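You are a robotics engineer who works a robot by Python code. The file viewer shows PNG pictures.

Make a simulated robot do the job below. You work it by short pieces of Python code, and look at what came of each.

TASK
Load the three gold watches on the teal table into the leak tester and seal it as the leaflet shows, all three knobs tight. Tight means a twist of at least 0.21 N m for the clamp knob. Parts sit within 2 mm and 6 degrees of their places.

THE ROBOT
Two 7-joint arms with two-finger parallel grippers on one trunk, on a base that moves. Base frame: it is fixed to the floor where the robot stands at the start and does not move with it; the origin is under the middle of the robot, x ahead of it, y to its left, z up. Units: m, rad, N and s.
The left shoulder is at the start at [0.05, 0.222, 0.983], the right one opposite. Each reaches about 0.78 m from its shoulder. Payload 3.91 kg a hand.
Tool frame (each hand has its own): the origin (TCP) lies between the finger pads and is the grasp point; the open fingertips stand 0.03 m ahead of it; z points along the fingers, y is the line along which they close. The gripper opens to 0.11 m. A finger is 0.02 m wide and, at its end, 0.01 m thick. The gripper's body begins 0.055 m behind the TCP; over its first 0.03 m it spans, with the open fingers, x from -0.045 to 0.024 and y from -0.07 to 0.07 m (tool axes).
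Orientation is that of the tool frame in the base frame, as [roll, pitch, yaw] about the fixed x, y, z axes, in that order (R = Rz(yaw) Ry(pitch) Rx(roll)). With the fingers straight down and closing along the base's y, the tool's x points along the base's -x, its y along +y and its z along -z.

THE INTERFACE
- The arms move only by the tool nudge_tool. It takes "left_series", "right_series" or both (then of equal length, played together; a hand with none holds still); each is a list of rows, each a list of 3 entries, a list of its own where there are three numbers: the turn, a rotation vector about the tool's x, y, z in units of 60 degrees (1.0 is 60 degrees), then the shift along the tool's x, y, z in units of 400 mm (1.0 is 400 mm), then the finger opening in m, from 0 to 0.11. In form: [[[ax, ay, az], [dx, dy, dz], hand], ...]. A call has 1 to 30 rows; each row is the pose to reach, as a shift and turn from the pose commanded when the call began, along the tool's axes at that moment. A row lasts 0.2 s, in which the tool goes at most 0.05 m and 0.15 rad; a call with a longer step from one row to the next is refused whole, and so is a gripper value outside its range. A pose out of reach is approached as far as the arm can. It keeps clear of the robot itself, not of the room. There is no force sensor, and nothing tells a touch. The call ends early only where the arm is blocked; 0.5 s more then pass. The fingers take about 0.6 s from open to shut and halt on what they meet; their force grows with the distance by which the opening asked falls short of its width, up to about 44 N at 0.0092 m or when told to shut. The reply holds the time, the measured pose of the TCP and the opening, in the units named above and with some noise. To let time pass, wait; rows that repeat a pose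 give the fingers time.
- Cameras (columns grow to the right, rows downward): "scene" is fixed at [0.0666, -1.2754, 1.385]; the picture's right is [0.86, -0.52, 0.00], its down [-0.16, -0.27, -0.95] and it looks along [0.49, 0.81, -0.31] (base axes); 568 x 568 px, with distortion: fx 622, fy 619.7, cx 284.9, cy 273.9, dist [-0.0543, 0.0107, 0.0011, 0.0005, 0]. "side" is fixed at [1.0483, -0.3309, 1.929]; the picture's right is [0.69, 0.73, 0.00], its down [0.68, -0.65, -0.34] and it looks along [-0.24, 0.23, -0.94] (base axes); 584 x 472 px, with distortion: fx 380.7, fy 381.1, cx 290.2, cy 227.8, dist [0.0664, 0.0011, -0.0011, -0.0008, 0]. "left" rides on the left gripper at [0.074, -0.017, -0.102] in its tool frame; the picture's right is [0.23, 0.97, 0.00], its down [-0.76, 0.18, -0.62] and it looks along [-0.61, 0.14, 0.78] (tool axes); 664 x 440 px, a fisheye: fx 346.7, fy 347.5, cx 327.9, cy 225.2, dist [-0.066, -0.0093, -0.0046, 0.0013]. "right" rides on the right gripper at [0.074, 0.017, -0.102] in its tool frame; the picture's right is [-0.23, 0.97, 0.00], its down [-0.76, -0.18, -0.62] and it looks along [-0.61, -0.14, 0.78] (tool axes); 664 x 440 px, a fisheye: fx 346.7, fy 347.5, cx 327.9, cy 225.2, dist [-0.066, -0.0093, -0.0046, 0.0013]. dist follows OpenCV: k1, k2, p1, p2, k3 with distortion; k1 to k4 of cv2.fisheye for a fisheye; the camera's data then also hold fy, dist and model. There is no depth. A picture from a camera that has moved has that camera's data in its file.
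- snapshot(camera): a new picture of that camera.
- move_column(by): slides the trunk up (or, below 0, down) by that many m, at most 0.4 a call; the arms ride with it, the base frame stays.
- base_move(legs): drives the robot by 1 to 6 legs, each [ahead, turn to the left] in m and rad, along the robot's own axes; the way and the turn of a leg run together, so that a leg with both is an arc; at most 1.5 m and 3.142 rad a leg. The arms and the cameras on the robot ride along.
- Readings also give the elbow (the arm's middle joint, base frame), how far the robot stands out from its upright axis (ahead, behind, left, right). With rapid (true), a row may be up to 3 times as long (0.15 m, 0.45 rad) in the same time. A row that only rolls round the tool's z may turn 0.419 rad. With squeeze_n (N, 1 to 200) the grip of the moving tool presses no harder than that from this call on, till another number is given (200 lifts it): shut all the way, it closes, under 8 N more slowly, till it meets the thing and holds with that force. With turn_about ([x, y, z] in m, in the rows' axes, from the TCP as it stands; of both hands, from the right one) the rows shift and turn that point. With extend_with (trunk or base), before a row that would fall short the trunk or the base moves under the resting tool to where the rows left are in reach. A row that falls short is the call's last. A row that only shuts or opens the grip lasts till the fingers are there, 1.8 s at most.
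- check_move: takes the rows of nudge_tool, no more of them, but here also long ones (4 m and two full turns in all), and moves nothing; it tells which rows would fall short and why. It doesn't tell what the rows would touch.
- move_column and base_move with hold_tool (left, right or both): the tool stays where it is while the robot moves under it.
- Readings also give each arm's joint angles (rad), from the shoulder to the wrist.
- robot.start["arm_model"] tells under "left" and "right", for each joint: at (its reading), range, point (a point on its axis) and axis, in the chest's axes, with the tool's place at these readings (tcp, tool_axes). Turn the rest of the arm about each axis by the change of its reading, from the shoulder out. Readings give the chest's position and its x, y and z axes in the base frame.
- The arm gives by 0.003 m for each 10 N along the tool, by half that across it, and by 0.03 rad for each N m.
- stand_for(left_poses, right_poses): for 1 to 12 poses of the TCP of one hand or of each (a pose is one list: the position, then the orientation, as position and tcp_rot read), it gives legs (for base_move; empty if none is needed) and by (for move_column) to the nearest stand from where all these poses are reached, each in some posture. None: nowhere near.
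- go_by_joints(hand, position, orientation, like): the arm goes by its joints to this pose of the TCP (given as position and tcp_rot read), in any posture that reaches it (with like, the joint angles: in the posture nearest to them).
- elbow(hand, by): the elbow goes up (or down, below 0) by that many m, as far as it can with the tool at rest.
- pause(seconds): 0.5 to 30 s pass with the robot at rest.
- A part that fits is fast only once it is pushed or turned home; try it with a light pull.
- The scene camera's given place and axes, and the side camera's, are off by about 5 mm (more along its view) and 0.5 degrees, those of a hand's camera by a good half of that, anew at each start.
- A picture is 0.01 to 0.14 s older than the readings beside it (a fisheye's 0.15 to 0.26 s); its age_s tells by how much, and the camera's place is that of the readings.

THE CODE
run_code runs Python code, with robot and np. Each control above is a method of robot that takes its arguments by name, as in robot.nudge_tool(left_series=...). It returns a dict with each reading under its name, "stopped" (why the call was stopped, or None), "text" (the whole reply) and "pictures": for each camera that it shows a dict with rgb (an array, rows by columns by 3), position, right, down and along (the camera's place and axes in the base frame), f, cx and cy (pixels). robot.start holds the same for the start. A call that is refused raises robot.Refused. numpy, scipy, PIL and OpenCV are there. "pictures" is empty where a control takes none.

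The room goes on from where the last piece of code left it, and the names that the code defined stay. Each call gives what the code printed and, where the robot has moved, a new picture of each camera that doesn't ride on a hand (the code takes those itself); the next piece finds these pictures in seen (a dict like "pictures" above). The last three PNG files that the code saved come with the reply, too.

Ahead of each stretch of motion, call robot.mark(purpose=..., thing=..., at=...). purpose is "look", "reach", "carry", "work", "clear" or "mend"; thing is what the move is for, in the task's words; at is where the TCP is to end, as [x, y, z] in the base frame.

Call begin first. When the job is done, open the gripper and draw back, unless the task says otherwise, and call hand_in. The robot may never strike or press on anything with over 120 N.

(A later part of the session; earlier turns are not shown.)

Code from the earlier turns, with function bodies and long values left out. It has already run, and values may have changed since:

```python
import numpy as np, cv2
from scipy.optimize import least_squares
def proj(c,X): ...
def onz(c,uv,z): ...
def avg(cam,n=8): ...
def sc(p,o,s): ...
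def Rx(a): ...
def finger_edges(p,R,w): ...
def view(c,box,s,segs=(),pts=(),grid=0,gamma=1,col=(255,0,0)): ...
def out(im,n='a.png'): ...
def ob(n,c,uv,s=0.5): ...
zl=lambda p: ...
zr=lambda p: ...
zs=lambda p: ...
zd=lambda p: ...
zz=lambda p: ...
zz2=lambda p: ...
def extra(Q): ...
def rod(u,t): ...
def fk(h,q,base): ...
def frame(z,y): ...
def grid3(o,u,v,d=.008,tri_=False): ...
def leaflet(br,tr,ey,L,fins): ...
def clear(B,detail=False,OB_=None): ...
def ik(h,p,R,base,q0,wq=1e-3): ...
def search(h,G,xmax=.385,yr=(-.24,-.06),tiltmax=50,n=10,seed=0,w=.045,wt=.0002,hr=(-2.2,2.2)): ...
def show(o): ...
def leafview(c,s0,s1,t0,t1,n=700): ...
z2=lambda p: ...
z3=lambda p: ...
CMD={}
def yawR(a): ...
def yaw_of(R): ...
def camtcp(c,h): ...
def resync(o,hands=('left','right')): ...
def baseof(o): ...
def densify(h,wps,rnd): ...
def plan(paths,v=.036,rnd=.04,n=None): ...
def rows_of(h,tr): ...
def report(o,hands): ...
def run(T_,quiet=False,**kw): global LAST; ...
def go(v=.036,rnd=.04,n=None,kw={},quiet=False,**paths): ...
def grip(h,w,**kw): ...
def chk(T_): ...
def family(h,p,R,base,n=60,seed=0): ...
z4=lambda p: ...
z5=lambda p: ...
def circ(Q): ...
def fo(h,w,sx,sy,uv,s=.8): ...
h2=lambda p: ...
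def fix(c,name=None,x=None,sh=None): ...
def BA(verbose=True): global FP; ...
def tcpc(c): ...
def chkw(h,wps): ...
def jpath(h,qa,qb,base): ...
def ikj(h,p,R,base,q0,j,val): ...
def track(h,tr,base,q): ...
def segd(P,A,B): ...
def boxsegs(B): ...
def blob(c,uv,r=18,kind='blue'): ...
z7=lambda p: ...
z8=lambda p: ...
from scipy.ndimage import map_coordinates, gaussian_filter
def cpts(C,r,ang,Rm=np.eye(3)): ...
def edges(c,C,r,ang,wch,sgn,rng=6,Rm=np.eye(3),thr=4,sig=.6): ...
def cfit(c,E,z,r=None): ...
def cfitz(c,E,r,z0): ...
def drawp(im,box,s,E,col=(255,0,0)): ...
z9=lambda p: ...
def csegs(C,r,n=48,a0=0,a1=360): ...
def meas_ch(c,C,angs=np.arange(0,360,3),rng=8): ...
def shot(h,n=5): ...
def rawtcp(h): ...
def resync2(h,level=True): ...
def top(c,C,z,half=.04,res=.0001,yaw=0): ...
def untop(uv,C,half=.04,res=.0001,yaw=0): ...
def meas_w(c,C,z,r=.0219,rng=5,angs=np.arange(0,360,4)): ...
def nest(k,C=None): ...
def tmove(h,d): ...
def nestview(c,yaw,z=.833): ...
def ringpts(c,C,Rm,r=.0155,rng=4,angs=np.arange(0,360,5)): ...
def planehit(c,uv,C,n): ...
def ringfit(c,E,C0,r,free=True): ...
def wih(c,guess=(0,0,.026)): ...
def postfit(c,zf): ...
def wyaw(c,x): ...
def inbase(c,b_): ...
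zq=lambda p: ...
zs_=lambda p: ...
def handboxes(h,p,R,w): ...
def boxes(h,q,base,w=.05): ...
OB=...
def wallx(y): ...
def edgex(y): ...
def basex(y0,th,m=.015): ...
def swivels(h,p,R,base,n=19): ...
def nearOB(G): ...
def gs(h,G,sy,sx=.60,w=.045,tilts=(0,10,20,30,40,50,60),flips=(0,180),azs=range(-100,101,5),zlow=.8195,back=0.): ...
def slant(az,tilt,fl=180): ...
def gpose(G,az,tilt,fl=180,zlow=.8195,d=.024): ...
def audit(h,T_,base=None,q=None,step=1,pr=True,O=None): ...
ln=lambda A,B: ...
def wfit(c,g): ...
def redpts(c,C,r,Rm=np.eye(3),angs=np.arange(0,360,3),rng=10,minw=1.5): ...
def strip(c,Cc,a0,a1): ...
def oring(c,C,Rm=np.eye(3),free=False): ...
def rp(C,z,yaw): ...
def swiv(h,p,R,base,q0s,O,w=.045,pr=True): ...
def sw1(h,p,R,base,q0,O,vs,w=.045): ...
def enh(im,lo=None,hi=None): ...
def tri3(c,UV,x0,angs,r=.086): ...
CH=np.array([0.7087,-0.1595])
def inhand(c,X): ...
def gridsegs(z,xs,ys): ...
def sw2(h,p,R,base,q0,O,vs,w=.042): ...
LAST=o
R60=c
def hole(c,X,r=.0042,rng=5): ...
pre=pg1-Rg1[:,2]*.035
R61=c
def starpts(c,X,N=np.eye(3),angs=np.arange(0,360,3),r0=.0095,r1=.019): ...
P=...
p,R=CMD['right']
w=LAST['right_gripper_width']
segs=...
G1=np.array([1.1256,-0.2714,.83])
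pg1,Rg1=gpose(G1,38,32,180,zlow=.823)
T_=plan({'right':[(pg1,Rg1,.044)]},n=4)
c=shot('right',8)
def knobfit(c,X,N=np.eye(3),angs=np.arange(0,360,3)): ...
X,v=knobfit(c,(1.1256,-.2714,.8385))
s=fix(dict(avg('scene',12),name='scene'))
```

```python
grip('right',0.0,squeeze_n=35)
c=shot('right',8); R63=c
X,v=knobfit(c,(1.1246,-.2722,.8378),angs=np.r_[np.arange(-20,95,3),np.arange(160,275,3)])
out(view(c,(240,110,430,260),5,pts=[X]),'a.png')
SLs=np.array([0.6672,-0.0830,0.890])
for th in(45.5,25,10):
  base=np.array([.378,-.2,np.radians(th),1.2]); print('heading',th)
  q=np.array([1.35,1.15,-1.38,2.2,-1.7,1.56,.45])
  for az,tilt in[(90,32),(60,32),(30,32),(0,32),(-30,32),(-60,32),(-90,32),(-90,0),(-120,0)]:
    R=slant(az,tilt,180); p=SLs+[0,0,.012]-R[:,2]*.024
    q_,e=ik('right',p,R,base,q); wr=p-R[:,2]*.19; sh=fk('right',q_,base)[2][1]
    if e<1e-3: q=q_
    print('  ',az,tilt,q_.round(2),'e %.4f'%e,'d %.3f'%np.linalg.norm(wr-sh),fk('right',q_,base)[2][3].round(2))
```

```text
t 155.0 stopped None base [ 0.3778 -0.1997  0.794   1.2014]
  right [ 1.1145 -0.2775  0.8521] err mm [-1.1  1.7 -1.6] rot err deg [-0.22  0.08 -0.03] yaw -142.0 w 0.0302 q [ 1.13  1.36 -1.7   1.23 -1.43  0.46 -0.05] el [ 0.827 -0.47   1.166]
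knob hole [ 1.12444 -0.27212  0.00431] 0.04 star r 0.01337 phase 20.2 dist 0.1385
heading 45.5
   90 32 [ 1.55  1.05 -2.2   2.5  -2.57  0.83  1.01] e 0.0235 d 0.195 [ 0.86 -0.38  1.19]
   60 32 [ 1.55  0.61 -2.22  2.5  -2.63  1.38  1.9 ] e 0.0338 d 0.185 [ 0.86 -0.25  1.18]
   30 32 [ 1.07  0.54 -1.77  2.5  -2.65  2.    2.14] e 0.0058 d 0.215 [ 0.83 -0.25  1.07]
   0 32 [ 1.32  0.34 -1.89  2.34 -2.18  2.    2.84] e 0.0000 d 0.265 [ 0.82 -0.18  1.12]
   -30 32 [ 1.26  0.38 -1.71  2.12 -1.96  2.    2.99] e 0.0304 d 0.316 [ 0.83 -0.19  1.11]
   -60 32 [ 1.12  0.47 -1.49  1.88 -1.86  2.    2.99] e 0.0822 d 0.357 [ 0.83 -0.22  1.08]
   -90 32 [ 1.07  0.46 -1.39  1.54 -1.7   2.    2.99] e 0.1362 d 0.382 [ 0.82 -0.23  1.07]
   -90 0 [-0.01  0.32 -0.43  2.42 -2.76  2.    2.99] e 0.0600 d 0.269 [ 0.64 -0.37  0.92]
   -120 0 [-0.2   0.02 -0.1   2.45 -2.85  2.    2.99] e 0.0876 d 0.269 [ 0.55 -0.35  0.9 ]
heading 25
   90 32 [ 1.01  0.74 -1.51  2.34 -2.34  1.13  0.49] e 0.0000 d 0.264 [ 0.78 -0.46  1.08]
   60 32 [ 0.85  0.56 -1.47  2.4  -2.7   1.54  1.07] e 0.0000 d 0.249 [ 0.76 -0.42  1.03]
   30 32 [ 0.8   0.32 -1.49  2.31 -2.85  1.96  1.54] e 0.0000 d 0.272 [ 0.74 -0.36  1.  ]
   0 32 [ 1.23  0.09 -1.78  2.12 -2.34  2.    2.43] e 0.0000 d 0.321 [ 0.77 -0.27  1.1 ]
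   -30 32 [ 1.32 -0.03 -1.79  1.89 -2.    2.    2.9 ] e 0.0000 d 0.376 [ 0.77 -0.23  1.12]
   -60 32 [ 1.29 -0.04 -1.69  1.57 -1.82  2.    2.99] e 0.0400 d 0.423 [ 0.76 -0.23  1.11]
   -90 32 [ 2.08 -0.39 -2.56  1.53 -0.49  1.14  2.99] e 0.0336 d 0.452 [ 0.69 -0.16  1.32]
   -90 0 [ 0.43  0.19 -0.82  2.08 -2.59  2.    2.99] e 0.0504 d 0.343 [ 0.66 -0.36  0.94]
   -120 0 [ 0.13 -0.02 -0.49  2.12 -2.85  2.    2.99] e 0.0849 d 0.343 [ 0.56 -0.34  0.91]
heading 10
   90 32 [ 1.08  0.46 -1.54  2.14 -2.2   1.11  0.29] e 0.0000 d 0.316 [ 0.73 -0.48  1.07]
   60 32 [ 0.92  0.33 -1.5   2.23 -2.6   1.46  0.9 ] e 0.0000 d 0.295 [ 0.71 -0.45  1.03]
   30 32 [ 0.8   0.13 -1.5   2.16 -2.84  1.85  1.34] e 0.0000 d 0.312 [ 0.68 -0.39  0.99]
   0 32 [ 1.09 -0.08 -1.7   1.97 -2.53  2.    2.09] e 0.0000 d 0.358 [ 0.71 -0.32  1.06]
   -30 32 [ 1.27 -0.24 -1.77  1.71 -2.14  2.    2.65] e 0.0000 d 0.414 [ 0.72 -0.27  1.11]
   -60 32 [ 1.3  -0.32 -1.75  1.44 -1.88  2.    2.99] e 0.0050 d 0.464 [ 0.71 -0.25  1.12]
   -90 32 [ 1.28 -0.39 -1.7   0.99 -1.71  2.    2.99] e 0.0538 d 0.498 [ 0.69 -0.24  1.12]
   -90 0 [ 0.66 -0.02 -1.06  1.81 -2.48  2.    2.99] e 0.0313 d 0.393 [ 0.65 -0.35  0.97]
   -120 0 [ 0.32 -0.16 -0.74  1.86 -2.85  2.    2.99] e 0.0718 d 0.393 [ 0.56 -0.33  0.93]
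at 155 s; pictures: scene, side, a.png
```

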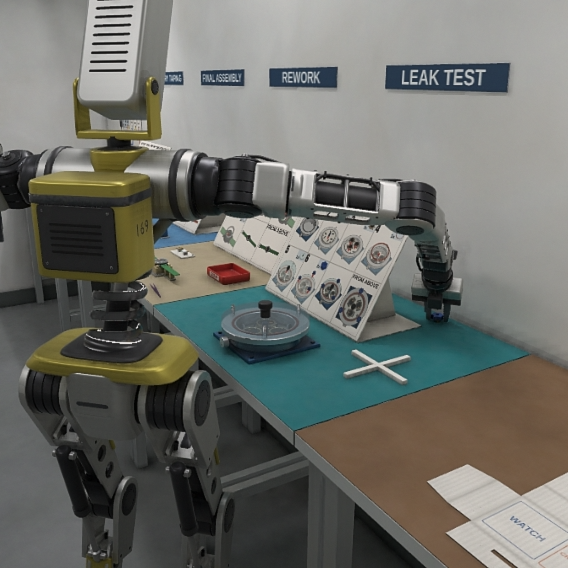

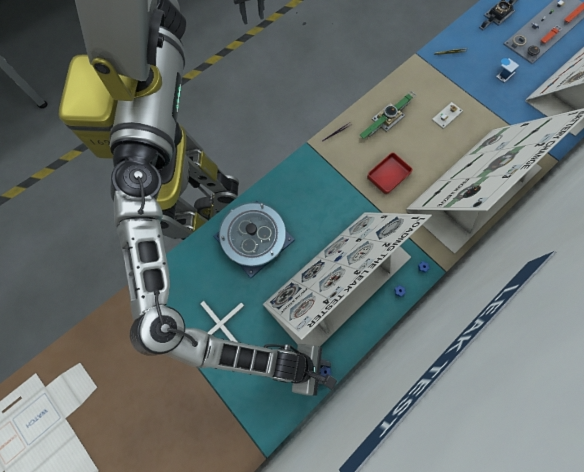

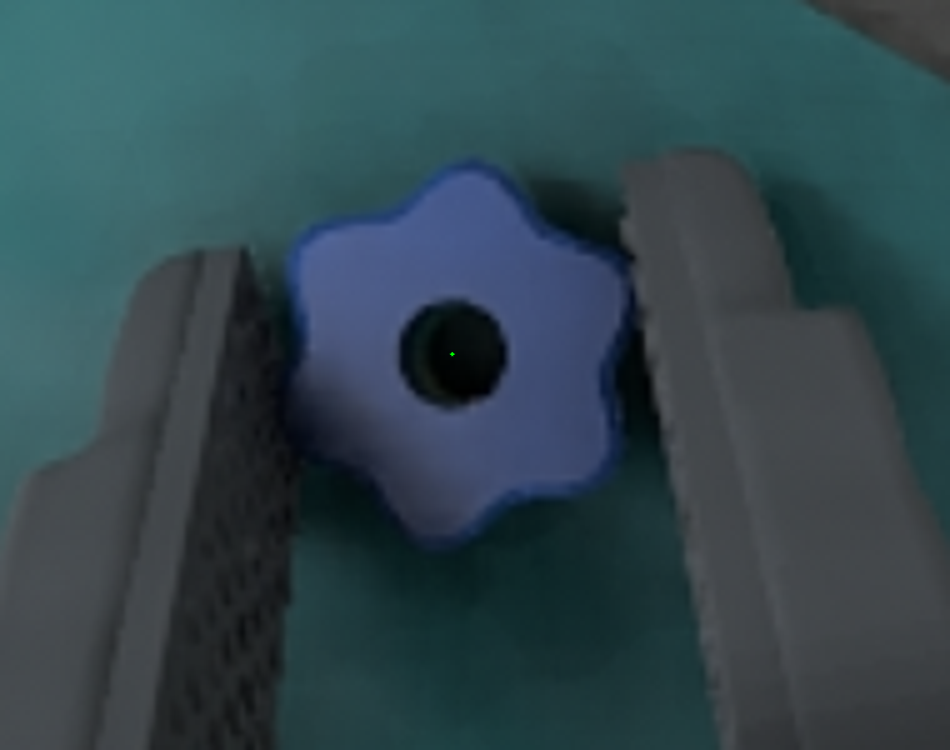

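```python
p,R=CMD['right']; KT=(X-p)@R; KN=R.T@[0,0,1.]; print(KT.round(4),KN.round(3))
SLs=np.array([0.6672,-0.0830,0.890])
T_=plan({'right':[(p+[-.004,-.004,.03],R,0),((1.075,-0.35,0.95),R,0),((1.0,-0.42,0.99),slant(45,32,180),0),((0.87,-0.40,1.0),slant(62,32,180),0)]},v=.034,rnd=.025)
audit('right',T_,step=1); chk(T_)
```

```text
[ 0.0012 -0.0001  0.0195] [ 0.53  -0.    -0.848]
0 [ 1.114 -0.281  0.867] (0.0273, 'wrist', 'leaf') q [ 1.16  1.4  -1.69  1.27 -1.45  0.49 -0.03] e 0.0000
1 [ 1.108 -0.29   0.89 ] (0.0285, 'wrist', 'leaf') q [ 1.19  1.47 -1.67  1.35 -1.49  0.54 -0.01] e 0.0000
2 [ 1.096 -0.312  0.912] (0.0324, 'body', 'leaf') q [ 1.21  1.57 -1.65  1.44 -1.49  0.58 -0.02] e 0.0000
3 [ 1.084 -0.334  0.934] (0.0296, 'body', 'leaf') q [ 1.23  1.67 -1.63  1.52 -1.48  0.62 -0.06] e 0.0000
4 [ 1.069 -0.355  0.953] (0.0412, 'body', 'leaf') q [ 1.25  1.77 -1.61  1.59 -1.44  0.66 -0.12] e 0.0000
5 [ 1.046 -0.377  0.965] (0.0561, 'body', 'leaf') q [ 1.26  1.88 -1.62  1.66 -1.39  0.68 -0.22] e 0.0000
6 [ 1.024 -0.398  0.977] (0.0825, 'body', 'leaf') q [ 1.29  1.98 -1.62  1.73 -1.33  0.71 -0.33] e 0.0000
7 [ 1.    -0.417  0.989] (0.1122, 'body', 'leaf') q [ 1.32  2.09 -1.63  1.79 -1.27  0.75 -0.44] e 0.0000
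8 [ 0.969 -0.415  0.992] (0.1128, 'tip', 'leaf') q [ 1.33  2.17 -1.64  1.89 -1.25  0.77 -0.51] e 0.0000
9 [ 0.936 -0.41   0.995] (0.1088, 'tip', 'leaf') q [ 1.34  2.26 -1.65  1.99 -1.24  0.78 -0.58] e 0.0000
10 [ 0.903 -0.405  0.997] (0.1137, 'tip', 'leaf') q [ 1.36  2.34 -1.67  2.09 -1.22  0.8  -0.65] e 0.0000
11 [ 0.881 -0.402  0.999] (0.1215, 'tip', 'leaf') q [ 1.36  2.4  -1.67  2.15 -1.21  0.82 -0.7 ] e 0.0000
12 [ 0.87 -0.4   1.  ] (0.1253, 'tip', 'leaf') q [ 1.37  2.43 -1.68  2.18 -1.21  0.83 -0.73] e 0.0000
worst (0.0273, 'wrist', 'leaf', 0)
every row is in reach
at 155 s; pictures: scene, side
```

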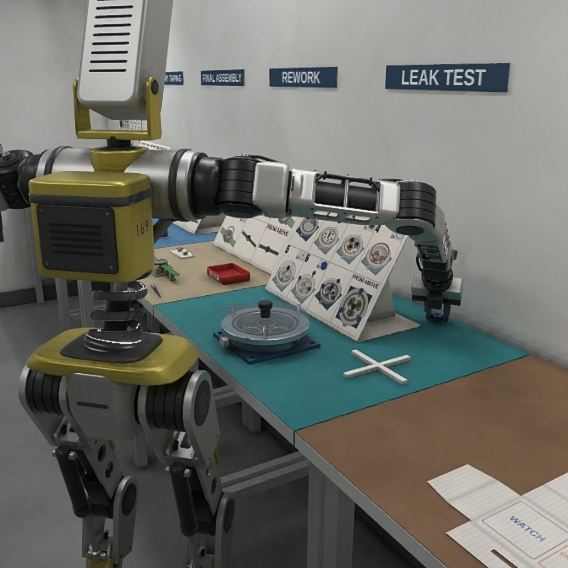

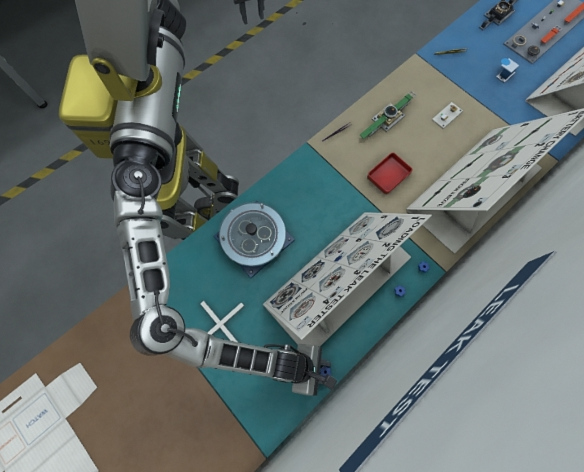

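```python
p,R=CMD['right']
robot.mark(purpose='carry',thing='clamp knob',at=[float(SLs[0]),float(SLs[1]),0.92])
T_=plan({'right':[(p+[-.004,-.004,.03],R,0),((1.075,-0.35,0.95),R,0),((0.99,-0.405,0.99),slant(46,32,180),0)]},v=.034,rnd=.025)
audit('right',T_,pr=False); run(T_)
b=baseof(LAST)
o=robot.base_move(legs=[[0,float(np.radians(12)-b[2])]],hold_tool='right'); LAST=o; print(o['text'])
resync2('left'); resync2('right',level=False)
def kpose(S,az,tilt=32,KT_=None):
    R=slant(az,tilt,180); return np.array(S)-R@(KT if KT_ is None else KT_),R
ph,Rh=kpose(SLs+[0,0,.018+.022],135)
T_=plan({'right':[((0.84,-0.36,1.0),slant(70,32,180),0),((0.72,-0.17,0.995),slant(115,32,180),0),(ph+[0,0,.03],Rh,0),(ph,Rh,0)]},v=.036,rnd=.03)
audit('right',T_,step=2); chk(T_)
c=shot('right',6); out(view(c,(0,0,664,440),1.3),'a.png')
```

```text
worst (0.027, 'wrist', 'leaf', 1)
t 157.4 stopped None base [ 0.3784 -0.1999  0.7941  1.2002]
  right [ 0.99   -0.4032  0.9891] err mm [ 0.   1.8 -0.9] rot err deg [ 0.09 -0.19 -0.04] yaw -134.0 w 0.0302 q [ 1.34  2.1  -1.64  1.84 -1.32  0.75 -0.38] el [ 0.673 -0.601  1.23 ]
t: 162.8
left_position: [0.5218, 0.2865, 1.0392]
left_tcp_rot: [3.136, 0.002, -0.951]
left_gripper_width: 0.0423
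left_joint angles: [2.058, 1.936, -1.831, 2.215, -1.587, 1.836, -0.867]
left_elbow: [0.245, 0.2919, 1.1564]
right_position: [0.9917, -0.4021, 0.9878]
right_tcp_rot: [-3.141, -0.555, 0.806]
right_gripper_width: 0.0302
right_joint angles: [1.408, 1.096, -1.515, 1.496, -1.513, 0.935, -0.236]
right_elbow: [0.6796, -0.624, 1.1777]
trunk travel left (down, up): [-0.444, 0.039]
robot x, y, heading: [0.3778, -0.1964, 0.217]
stands out: [0.591, 0.293, 0.566, 0.537]
chest position: [0.3781, -0.2009, 1.2004]
chest axes: [[0.977, 0.2132, 0.0], [-0.2132, 0.977, 0.0], [0.0, 0.0, 1.0]]
left [0.5218 0.2865 1.0392] [0.5218 0.2868 1.0402] [0.523  0.2854 1.038 ] 125.5117136830587 125.33086235268146
right [ 0.9917 -0.4021  0.9878] [ 0.9908 -0.4016  0.9876] [ 0.9918 -0.4029  0.9867] -133.81960171245566 -133.80291388063358
0 [ 0.978 -0.398  0.989] (0.0974, 'tip', 'leaf') q [ 1.41  1.13 -1.52  1.56 -1.51  0.94 -0.24] e 0.0000
2 [ 0.917 -0.381  0.994] (0.0862, 'tip', 'leaf') q [ 1.4   1.24 -1.51  1.79 -1.49  0.94 -0.29] e 0.0000
4 [ 0.851 -0.362  0.999] (0.1078, 'tip', 'leaf') q [ 1.4   1.34 -1.51  2.02 -1.47  0.96 -0.36] e 0.0000
6 [ 0.813 -0.317  0.999] (0.123, 'tip', 'leaf') q [ 1.4   1.27 -1.52  2.11 -1.46  0.98 -0.42] e 0.0000
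8 [ 0.781 -0.266  0.998] (0.1358, 'body', 'leaf') q [ 1.4   1.13 -1.53  2.14 -1.46  1.   -0.45] e 0.0000
10 [ 0.749 -0.216  0.996] (0.1512, 'body', 'leaf') q [ 1.4   0.95 -1.54  2.14 -1.45  1.03 -0.49] e 0.0000
12 [ 0.718 -0.166  0.994] (0.1737, 'body', 'leaf') q [ 1.4   0.75 -1.55  2.09 -1.44  1.06 -0.55] e 0.0000
14 [ 0.691 -0.118  0.982] (0.1847, 'tip', 'table') q [ 1.39  0.54 -1.56  1.99 -1.42  1.1  -0.66] e 0.0000
16 [ 0.675 -0.091  0.957] (0.1597, 'tip', 'table') q [ 1.34  0.42 -1.6   1.89 -1.43  1.1  -0.76] e 0.0000
17 [ 0.675 -0.091  0.946] (0.1482, 'tip', 'table') q [ 1.32  0.42 -1.61  1.88 -1.45  1.08 -0.77] e 0.0000
worst (0.0862, 'tip', 'leaf', 2)
every row is in reach
at 163 s; pictures: scene, side, a.png
```

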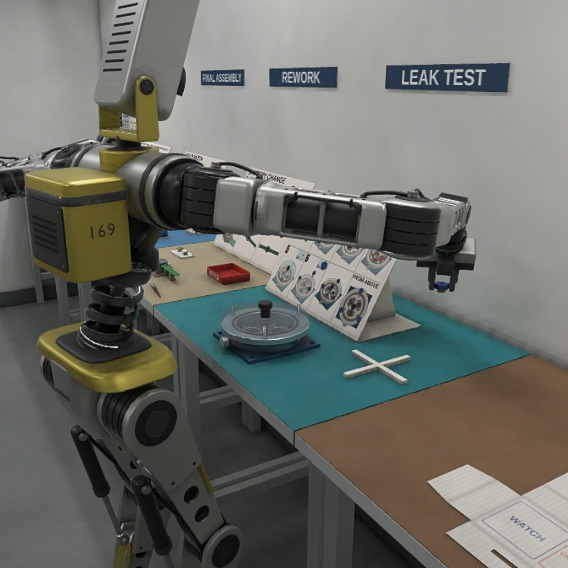

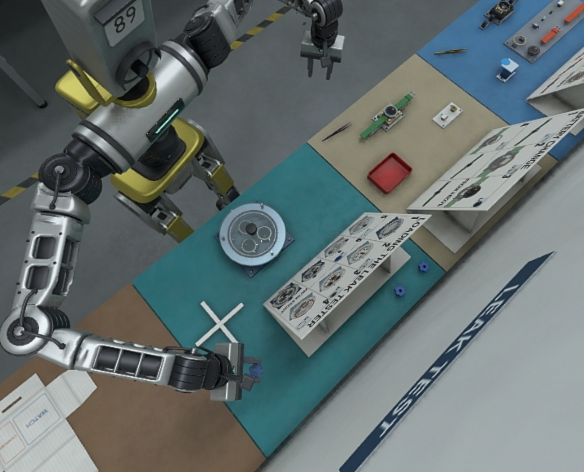

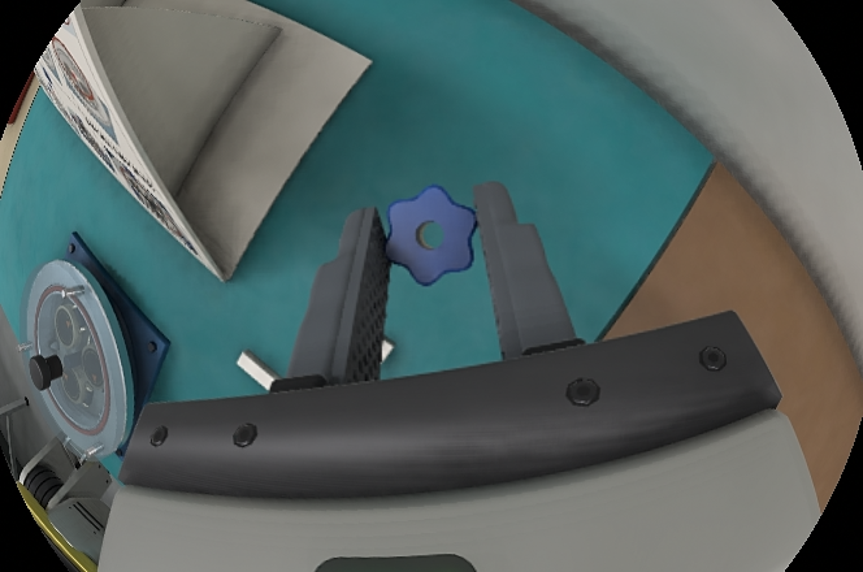

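```python
run(T_)
c=shot('right',8); R64=c
p,R=CMD['right']; Xk=p+R@KT
out(view(c,(0,0,664,440),1.5,pts=[SLs,Xk]),'a.png')
out(view(c,(280,125,390,235),8,pts=[SLs,Xk,Xk-[0,0,.018]],gamma=.7),'b.png')
E=edges(c,(*CH,.865),.096,np.arange(0,360,3),(1,0,0),-1,rng=6,thr=8); print(cfitz(c,E,.0961,.865) if len(E)>8 else len(E))
print(knobfit(c,Xk,angs=np.r_[np.arange(80,190,3),np.arange(260,370,3)]),Xk,c['position'])
s=fix(dict(avg('scene',12),name='scene')); out(view(s,(205,255,305,345),9,gamma=.8),'c.png')
```

```text
t 166.9 stopped None base [ 0.3787 -0.2001  0.2149  1.2036]
  right [ 0.6776 -0.0906  0.9464] err mm [2.3 0.3 0.5] rot err deg [ 0.16  0.12 -0.14] yaw -45.1 w 0.0302 q [ 1.3   0.42 -1.59  1.87 -1.46  1.09 -0.78] el [ 0.758 -0.451  1.129]
(array([ 0.70769319, -0.15873575,  0.86429815]), 0.16, 46)
knob hole [ 0.66665 -0.0833   0.0039 ] 0.27 star r 0.01355 phase 56.5 dist 0.1386
(array([ 0.66665047, -0.08329515,  0.93      ]), array([ 0.01354513,  0.00124795, -0.00047766])) [ 0.6672 -0.083   0.93  ] [ 0.68037782 -0.07417412  1.06766566]
at 167 s; pictures: scene, side, a.png, b.png, c.png
```

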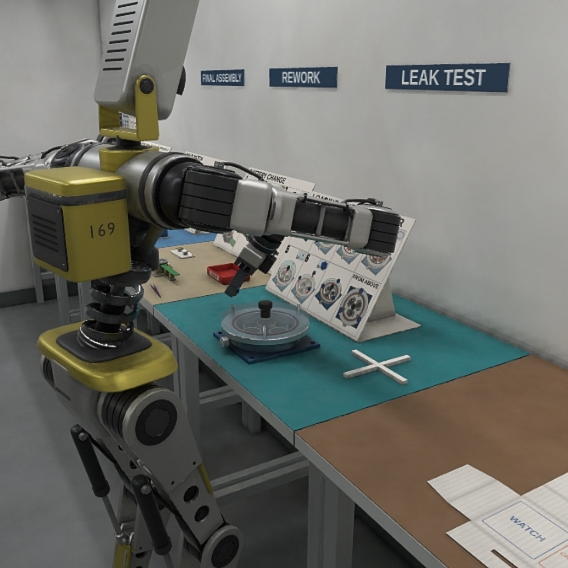

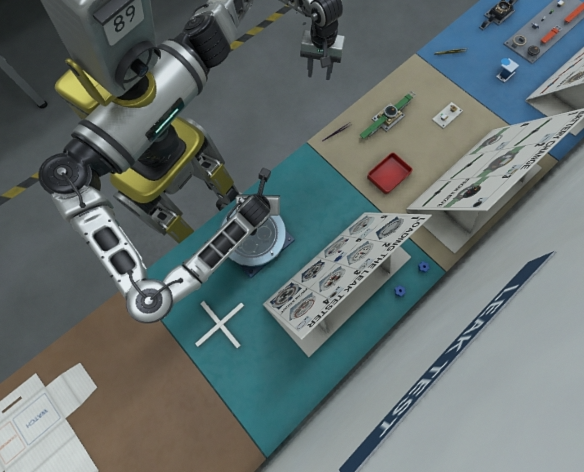

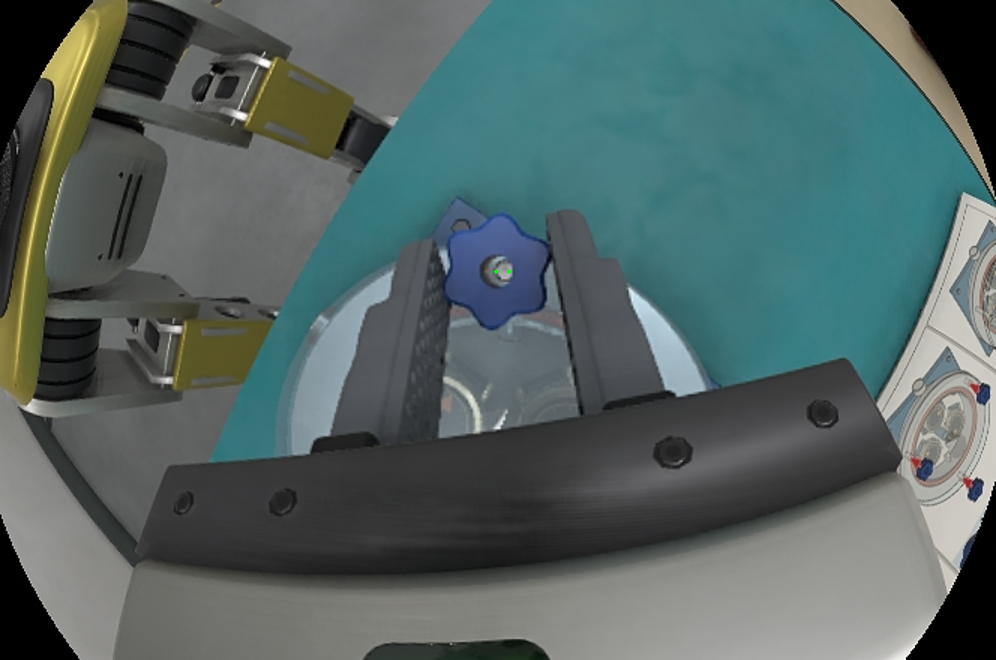

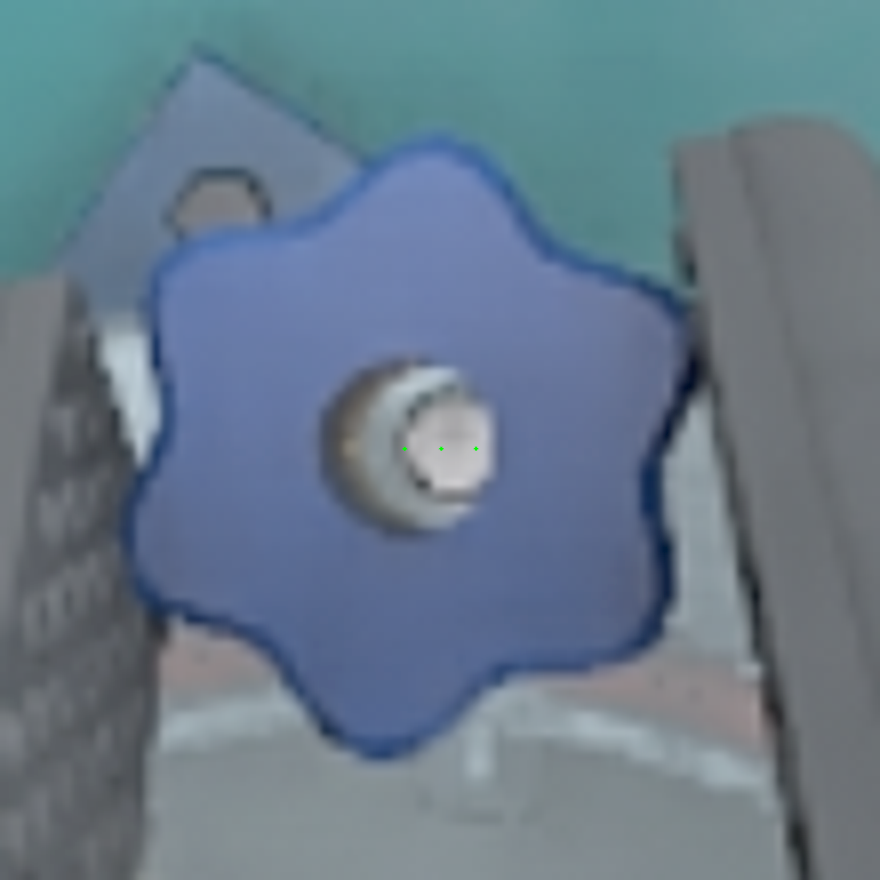

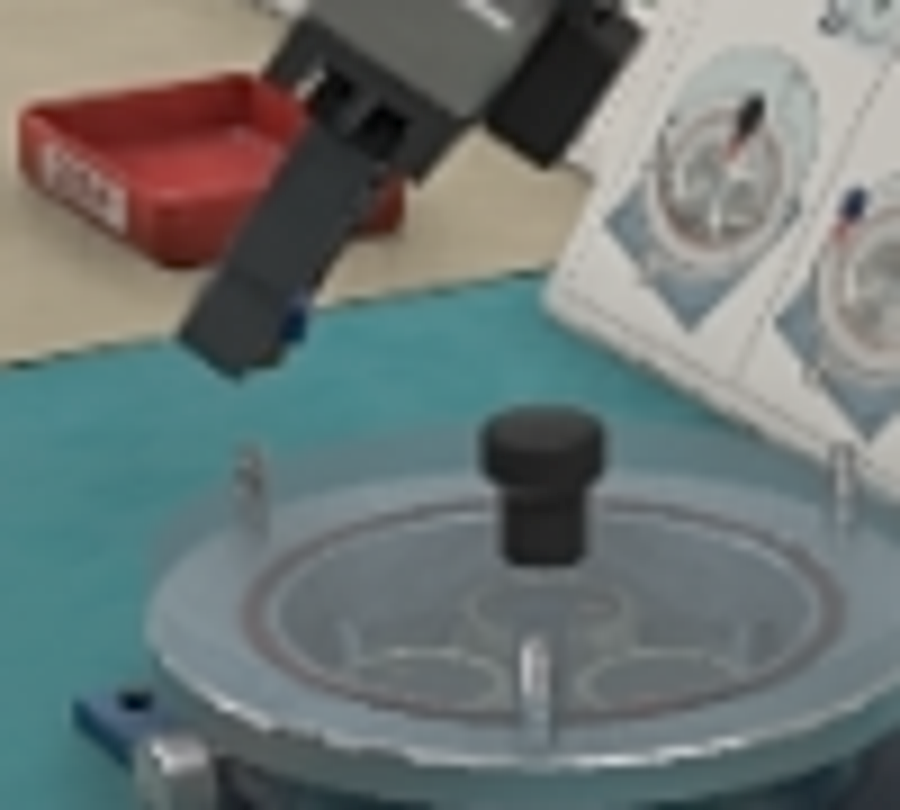

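```python
c=R64
St=onz(c,np.array([sc((452,445),(280,125),8)]),.889)[0]; print(St.round(4))
ph,Rh=kpose(np.r_[St[:2],.889+.018+.004],135)
go(right=[(ph,Rh,0)],n=4)
c=shot('right',8); R65=c
p,R=CMD['right']; Xk=p+R@KT
E=edges(c,(*CH,.865),.096,np.arange(0,360,3),(1,0,0),-1,rng=6,thr=8); print(cfitz(c,E,.0961,.865) if len(E)>8 else len(E))
out(view(c,(310,158,356,204),18,pts=[St,Xk,Xk-[0,0,.018]],gamma=.8),'b.png')
s=fix(dict(avg('scene',12),name='scene')); out(view(s,(205,255,305,345),9,gamma=.8),'c.png')
```

```text
[ 0.6657 -0.0837  0.889 ]
t 168.0 stopped None base [ 0.3786 -0.2002  0.2149  1.2036]
  right [ 0.676  -0.0909  0.9289] err mm [2.1 0.8 2. ] rot err deg [ 0.12  0.01 -0.17] yaw -45.1 w 0.0302 q [ 1.27  0.42 -1.62  1.86 -1.49  1.07 -0.8 ] el [ 0.759 -0.45   1.119]
(array([ 0.70678475, -0.159424  ,  0.86290728]), 0.11, 36)
at 168 s; pictures: scene, side, b.png, c.png
```

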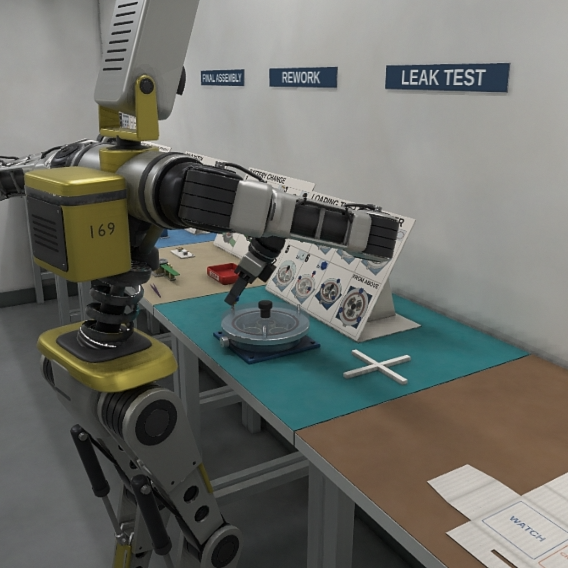

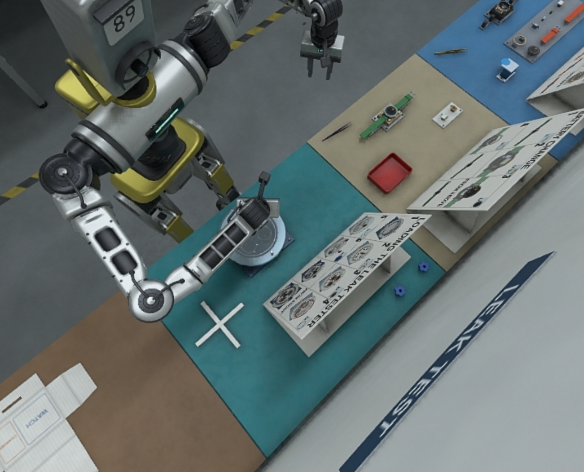

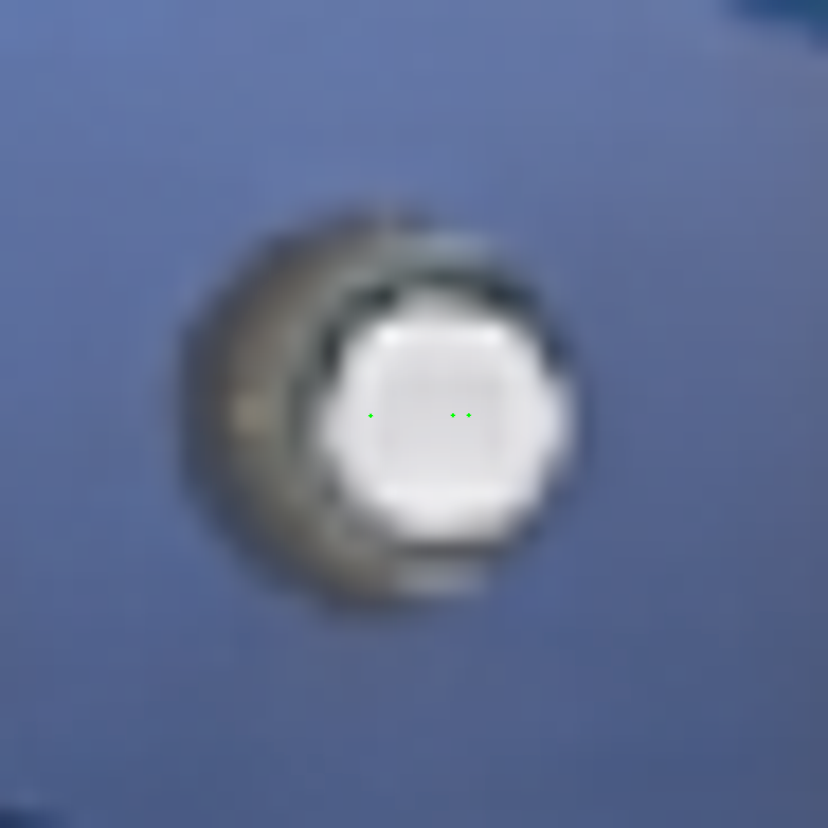

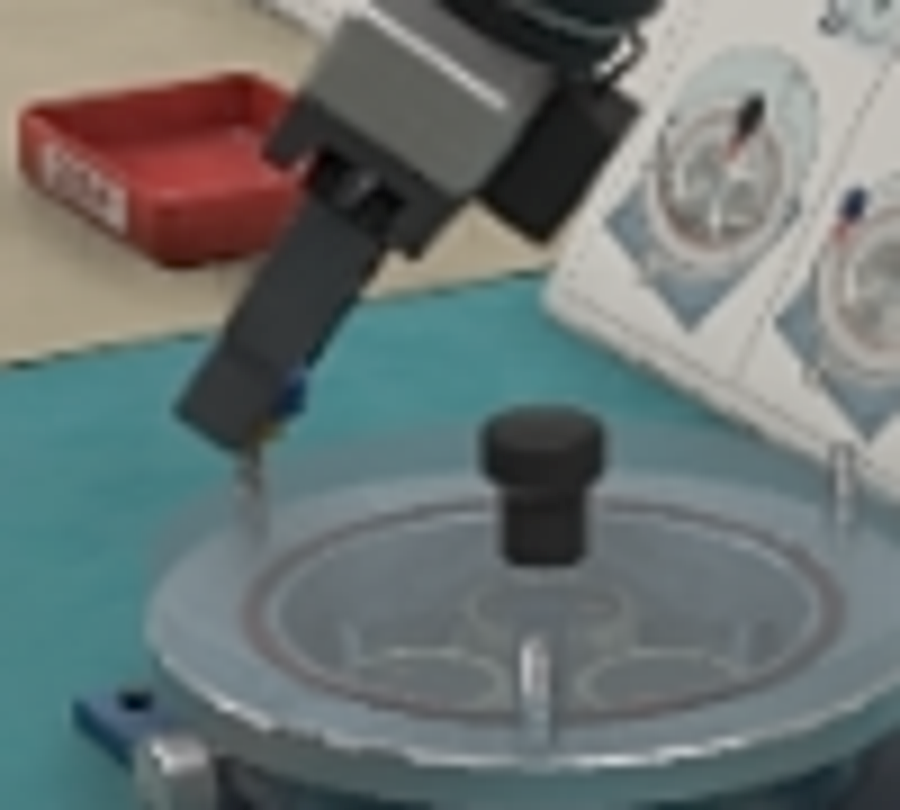

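```python
c=R65
St=onz(c,np.array([sc((441,421),(310,158),18)]),.8877)[0]; print(St.round(4))
p1,_=kpose(np.r_[St[:2],.8877+.018+.002],135); p2,_=kpose(np.r_[St[:2],.8877+.018-.005],135)
run({'right':[(p1,Rh,0),(p1,Rh,0),((p1+p2)/2,Rh,0),(p2,Rh,0)]})
def look_k(h,St,KT_,box=(310,158,356,204),fl=.863):
    c=shot(h,8); p,R=CMD[h]; Xk=p+R@KT_
    E=edges(c,(*CH,fl),.096,np.arange(0,360,3),(1,0,0),-1,rng=7,thr=8); F=cfitz(c,E,.0961,.865); print('flange',F,'knob top over flange %.4f'%(Xk[2]-F[0][2]))
    out(np.hstack([view(c,box,12,pts=[Xk,Xk-[0,0,.018]],gamma=.8),view(c,(box[0]-69,box[1]-69,box[2]+69,box[3]+69),3)]),'b.png')
    s=fix(dict(avg('scene',12),name='scene')); out(view(s,(205,255,325,355),8,gamma=.8),'c.png'); return c
R66=look_k('right',St,KT)
```

```text
[ 0.6651 -0.0843  0.8877]
t 169.2 stopped None base [ 0.3788 -0.1999  0.2149  1.2036]
  right [ 0.6745 -0.0923  0.9184] err mm [ 1.2 -0.   1.8] rot err deg [ 0.12  0.01 -0.17] yaw -45.1 w 0.0299 q [ 1.25  0.42 -1.63  1.85 -1.51  1.05 -0.81] el [ 0.756 -0.449  1.115]
flange (array([ 0.70731062, -0.15933352,  0.86355465]), 0.1, 36) knob top over flange 0.0371
at 169 s; pictures: scene, side, b.png, c.png
```

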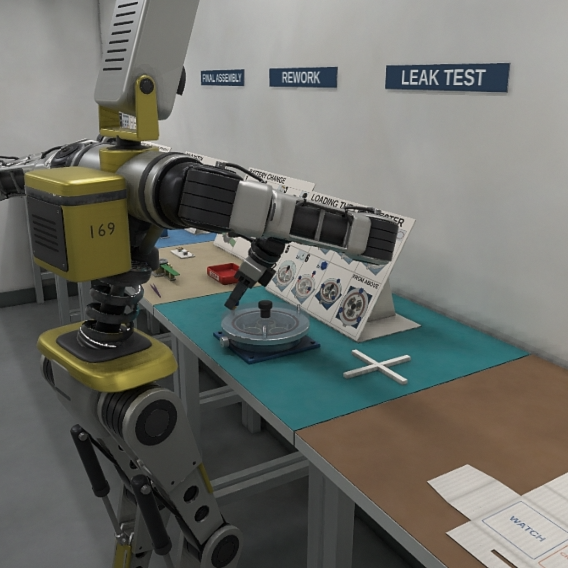

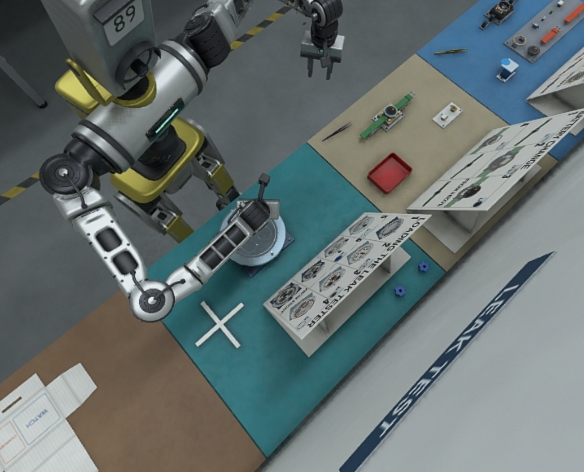

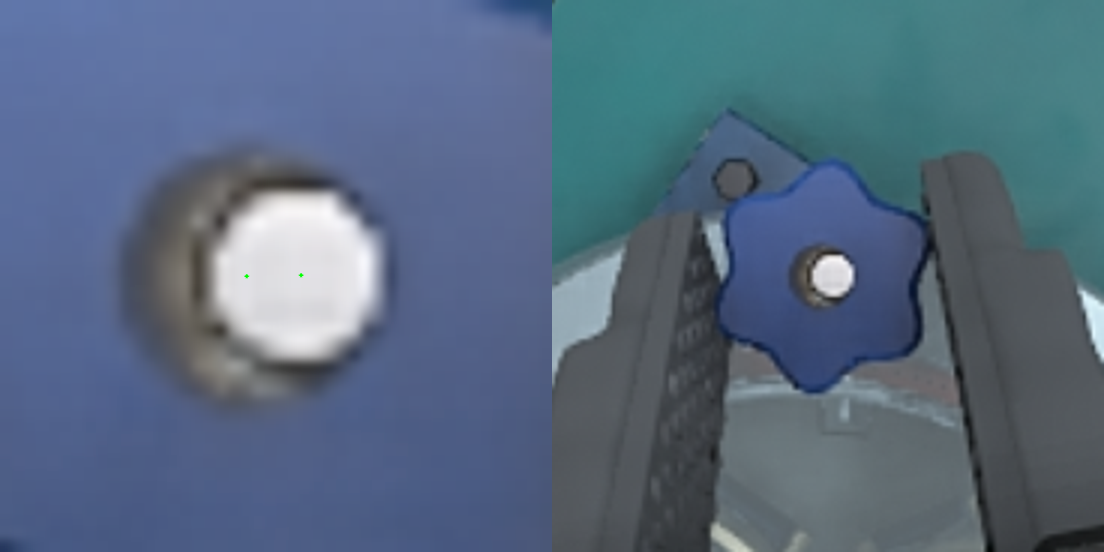

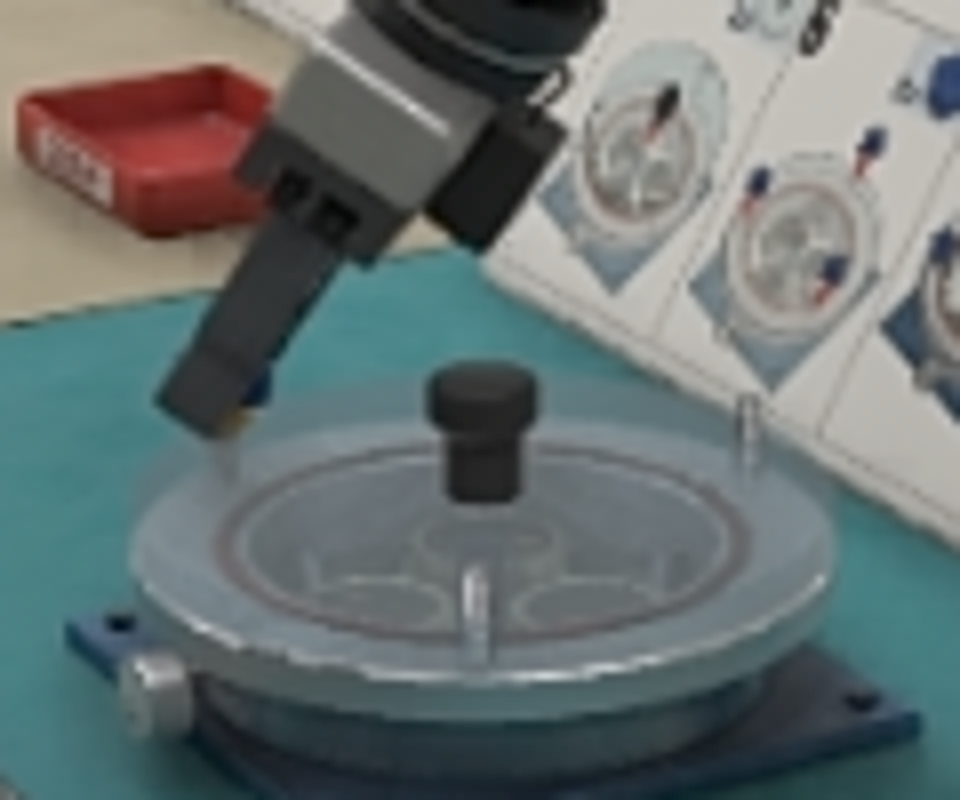

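```python
p,R=CMD['right']
go(right=[(p+[0,0,-.005],R,0)],n=3)
R67=look_k('right',St,KT)
```

```text
t 169.9 stopped None base [ 0.3775 -0.2013  0.2148  1.2017]
  right [ 0.6745 -0.0923  0.9184] err mm [ 1.2 -0.   6.8] rot err deg [ 0.35  0.1  -0.18] yaw -45.1 w 0.0297 q [ 1.27  0.42 -1.65  1.85 -1.5   1.04 -0.81] el [ 0.756 -0.451  1.118]
flange (array([ 0.70675396, -0.15953971,  0.85972996]), 0.08, 33) knob top over flange 0.0360
at 170 s; pictures: scene, side, b.png, c.png
```

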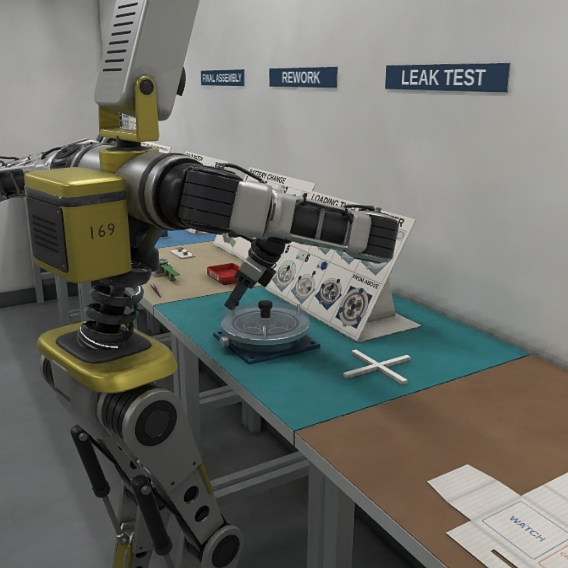

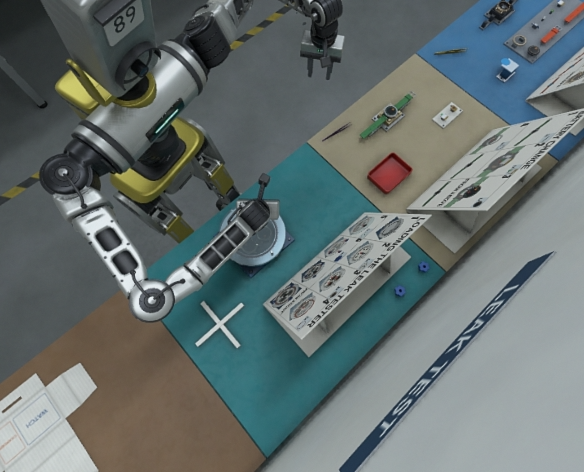

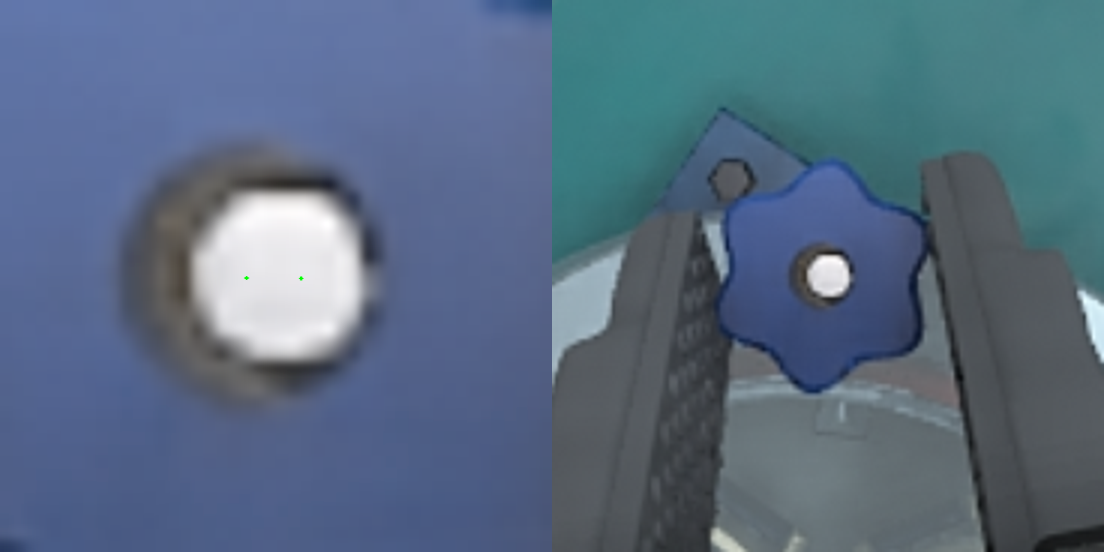

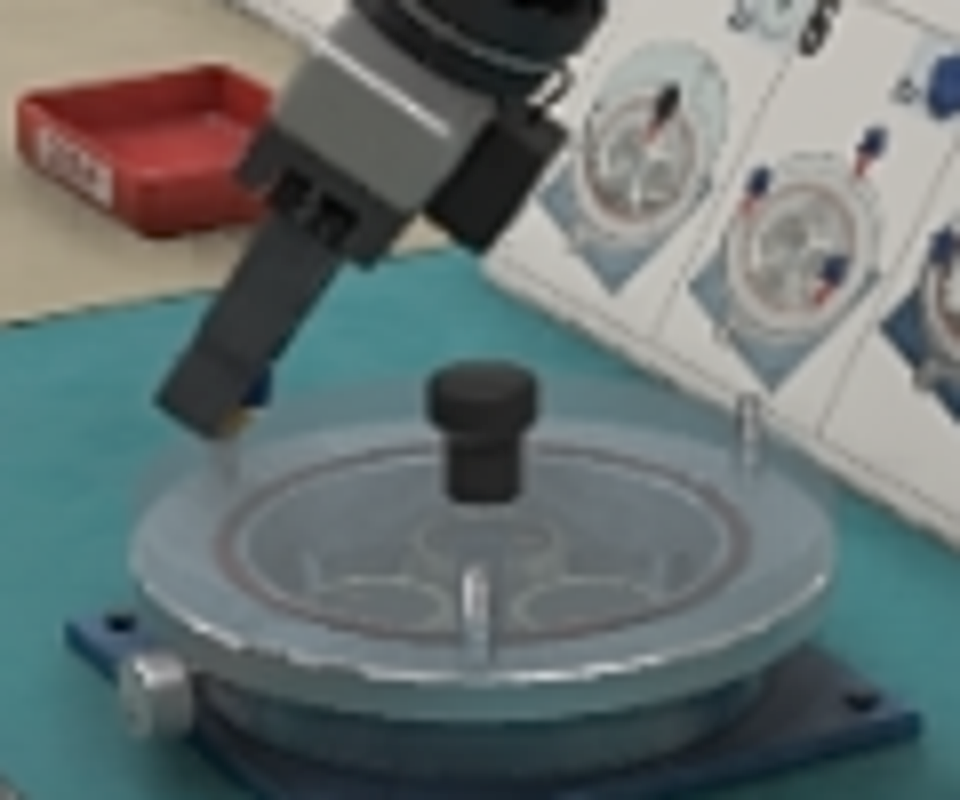

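```python
def ease(n):
    ramp=np.minimum(1,np.minimum((np.arange(n)+1)/2.5,(n-np.arange(n))/3.)); return np.cumsum(ramp)/ramp.sum()
def upright(h,C,ztip,az0,tilt0,az1,w,n):
    p,R=CMD[h]; G0=p+R[:,2]*.024; G1_=np.r_[C[:2],ztip+.006]; tr=[]
    for u in ease(n):
        Ru=slant(az0+(az1-az0)*u,tilt0*(1-min(1,u*1.25)),180); tr.append((G0+(G1_-G0)*u-Ru[:,2]*.024,Ru,w))
    return {h:tr}
p,R=CMD['right']; pl=p+[0,0,.0042]
robot.mark(purpose='reach',thing='clamp knob',at=[float(St[0]),float(St[1]),0.916])
run({'right':[(pl,R,0.0),(pl,R,.046)]})
c=shot('right',6); R68=c
out(view(c,(241,89,425,273),3),'b.png')
T_=upright('right',St,.886,135,32,236.5,.046,16)
audit('right',T_,step=3); chk(T_)
```

```text
t 171.0 stopped None base [ 0.3777 -0.2012  0.2148  1.2015]
  right [ 0.6737 -0.0927  0.9166] err mm [ 0.4 -0.4  0.8] rot err deg [ 0.35  0.1  -0.18] yaw -45.1 w 0.0461 q [ 1.26  0.42 -1.65  1.85 -1.5   1.03 -0.81] el [ 0.756 -0.453  1.118]
0 [ 0.673 -0.092  0.916] (0.1181, 'tip', 'table') q [ 1.28  0.39 -1.65  1.83 -1.49  1.07 -0.85] e 0.0000
3 [ 0.673 -0.087  0.917] (0.1183, 'tip', 'table') q [ 1.35  0.25 -1.68  1.72 -1.45  1.25 -1.12] e 0.0000
6 [ 0.671 -0.084  0.917] (0.1186, 'tip', 'table') q [ 1.41  0.13 -1.73  1.7  -1.5   1.36 -1.37] e 0.0000
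9 [ 0.667 -0.083  0.917] (0.1192, 'tip', 'table') q [ 1.46  0.08 -1.78  1.75 -1.61  1.38 -1.61] e 0.0000
12 [ 0.665 -0.084  0.916] (0.1195, 'tip', 'table') q [ 1.5   0.07 -1.83  1.84 -1.71  1.34 -1.87] e 0.0000
15 [ 0.665 -0.084  0.916] (0.119, 'tip', 'table') q [ 1.51  0.07 -1.84  1.84 -1.71  1.33 -2.12] e 0.0000
worst (0.1181, 'tip', 'table', 0)
every row is in reach
at 171 s; pictures: scene, side, b.png
```

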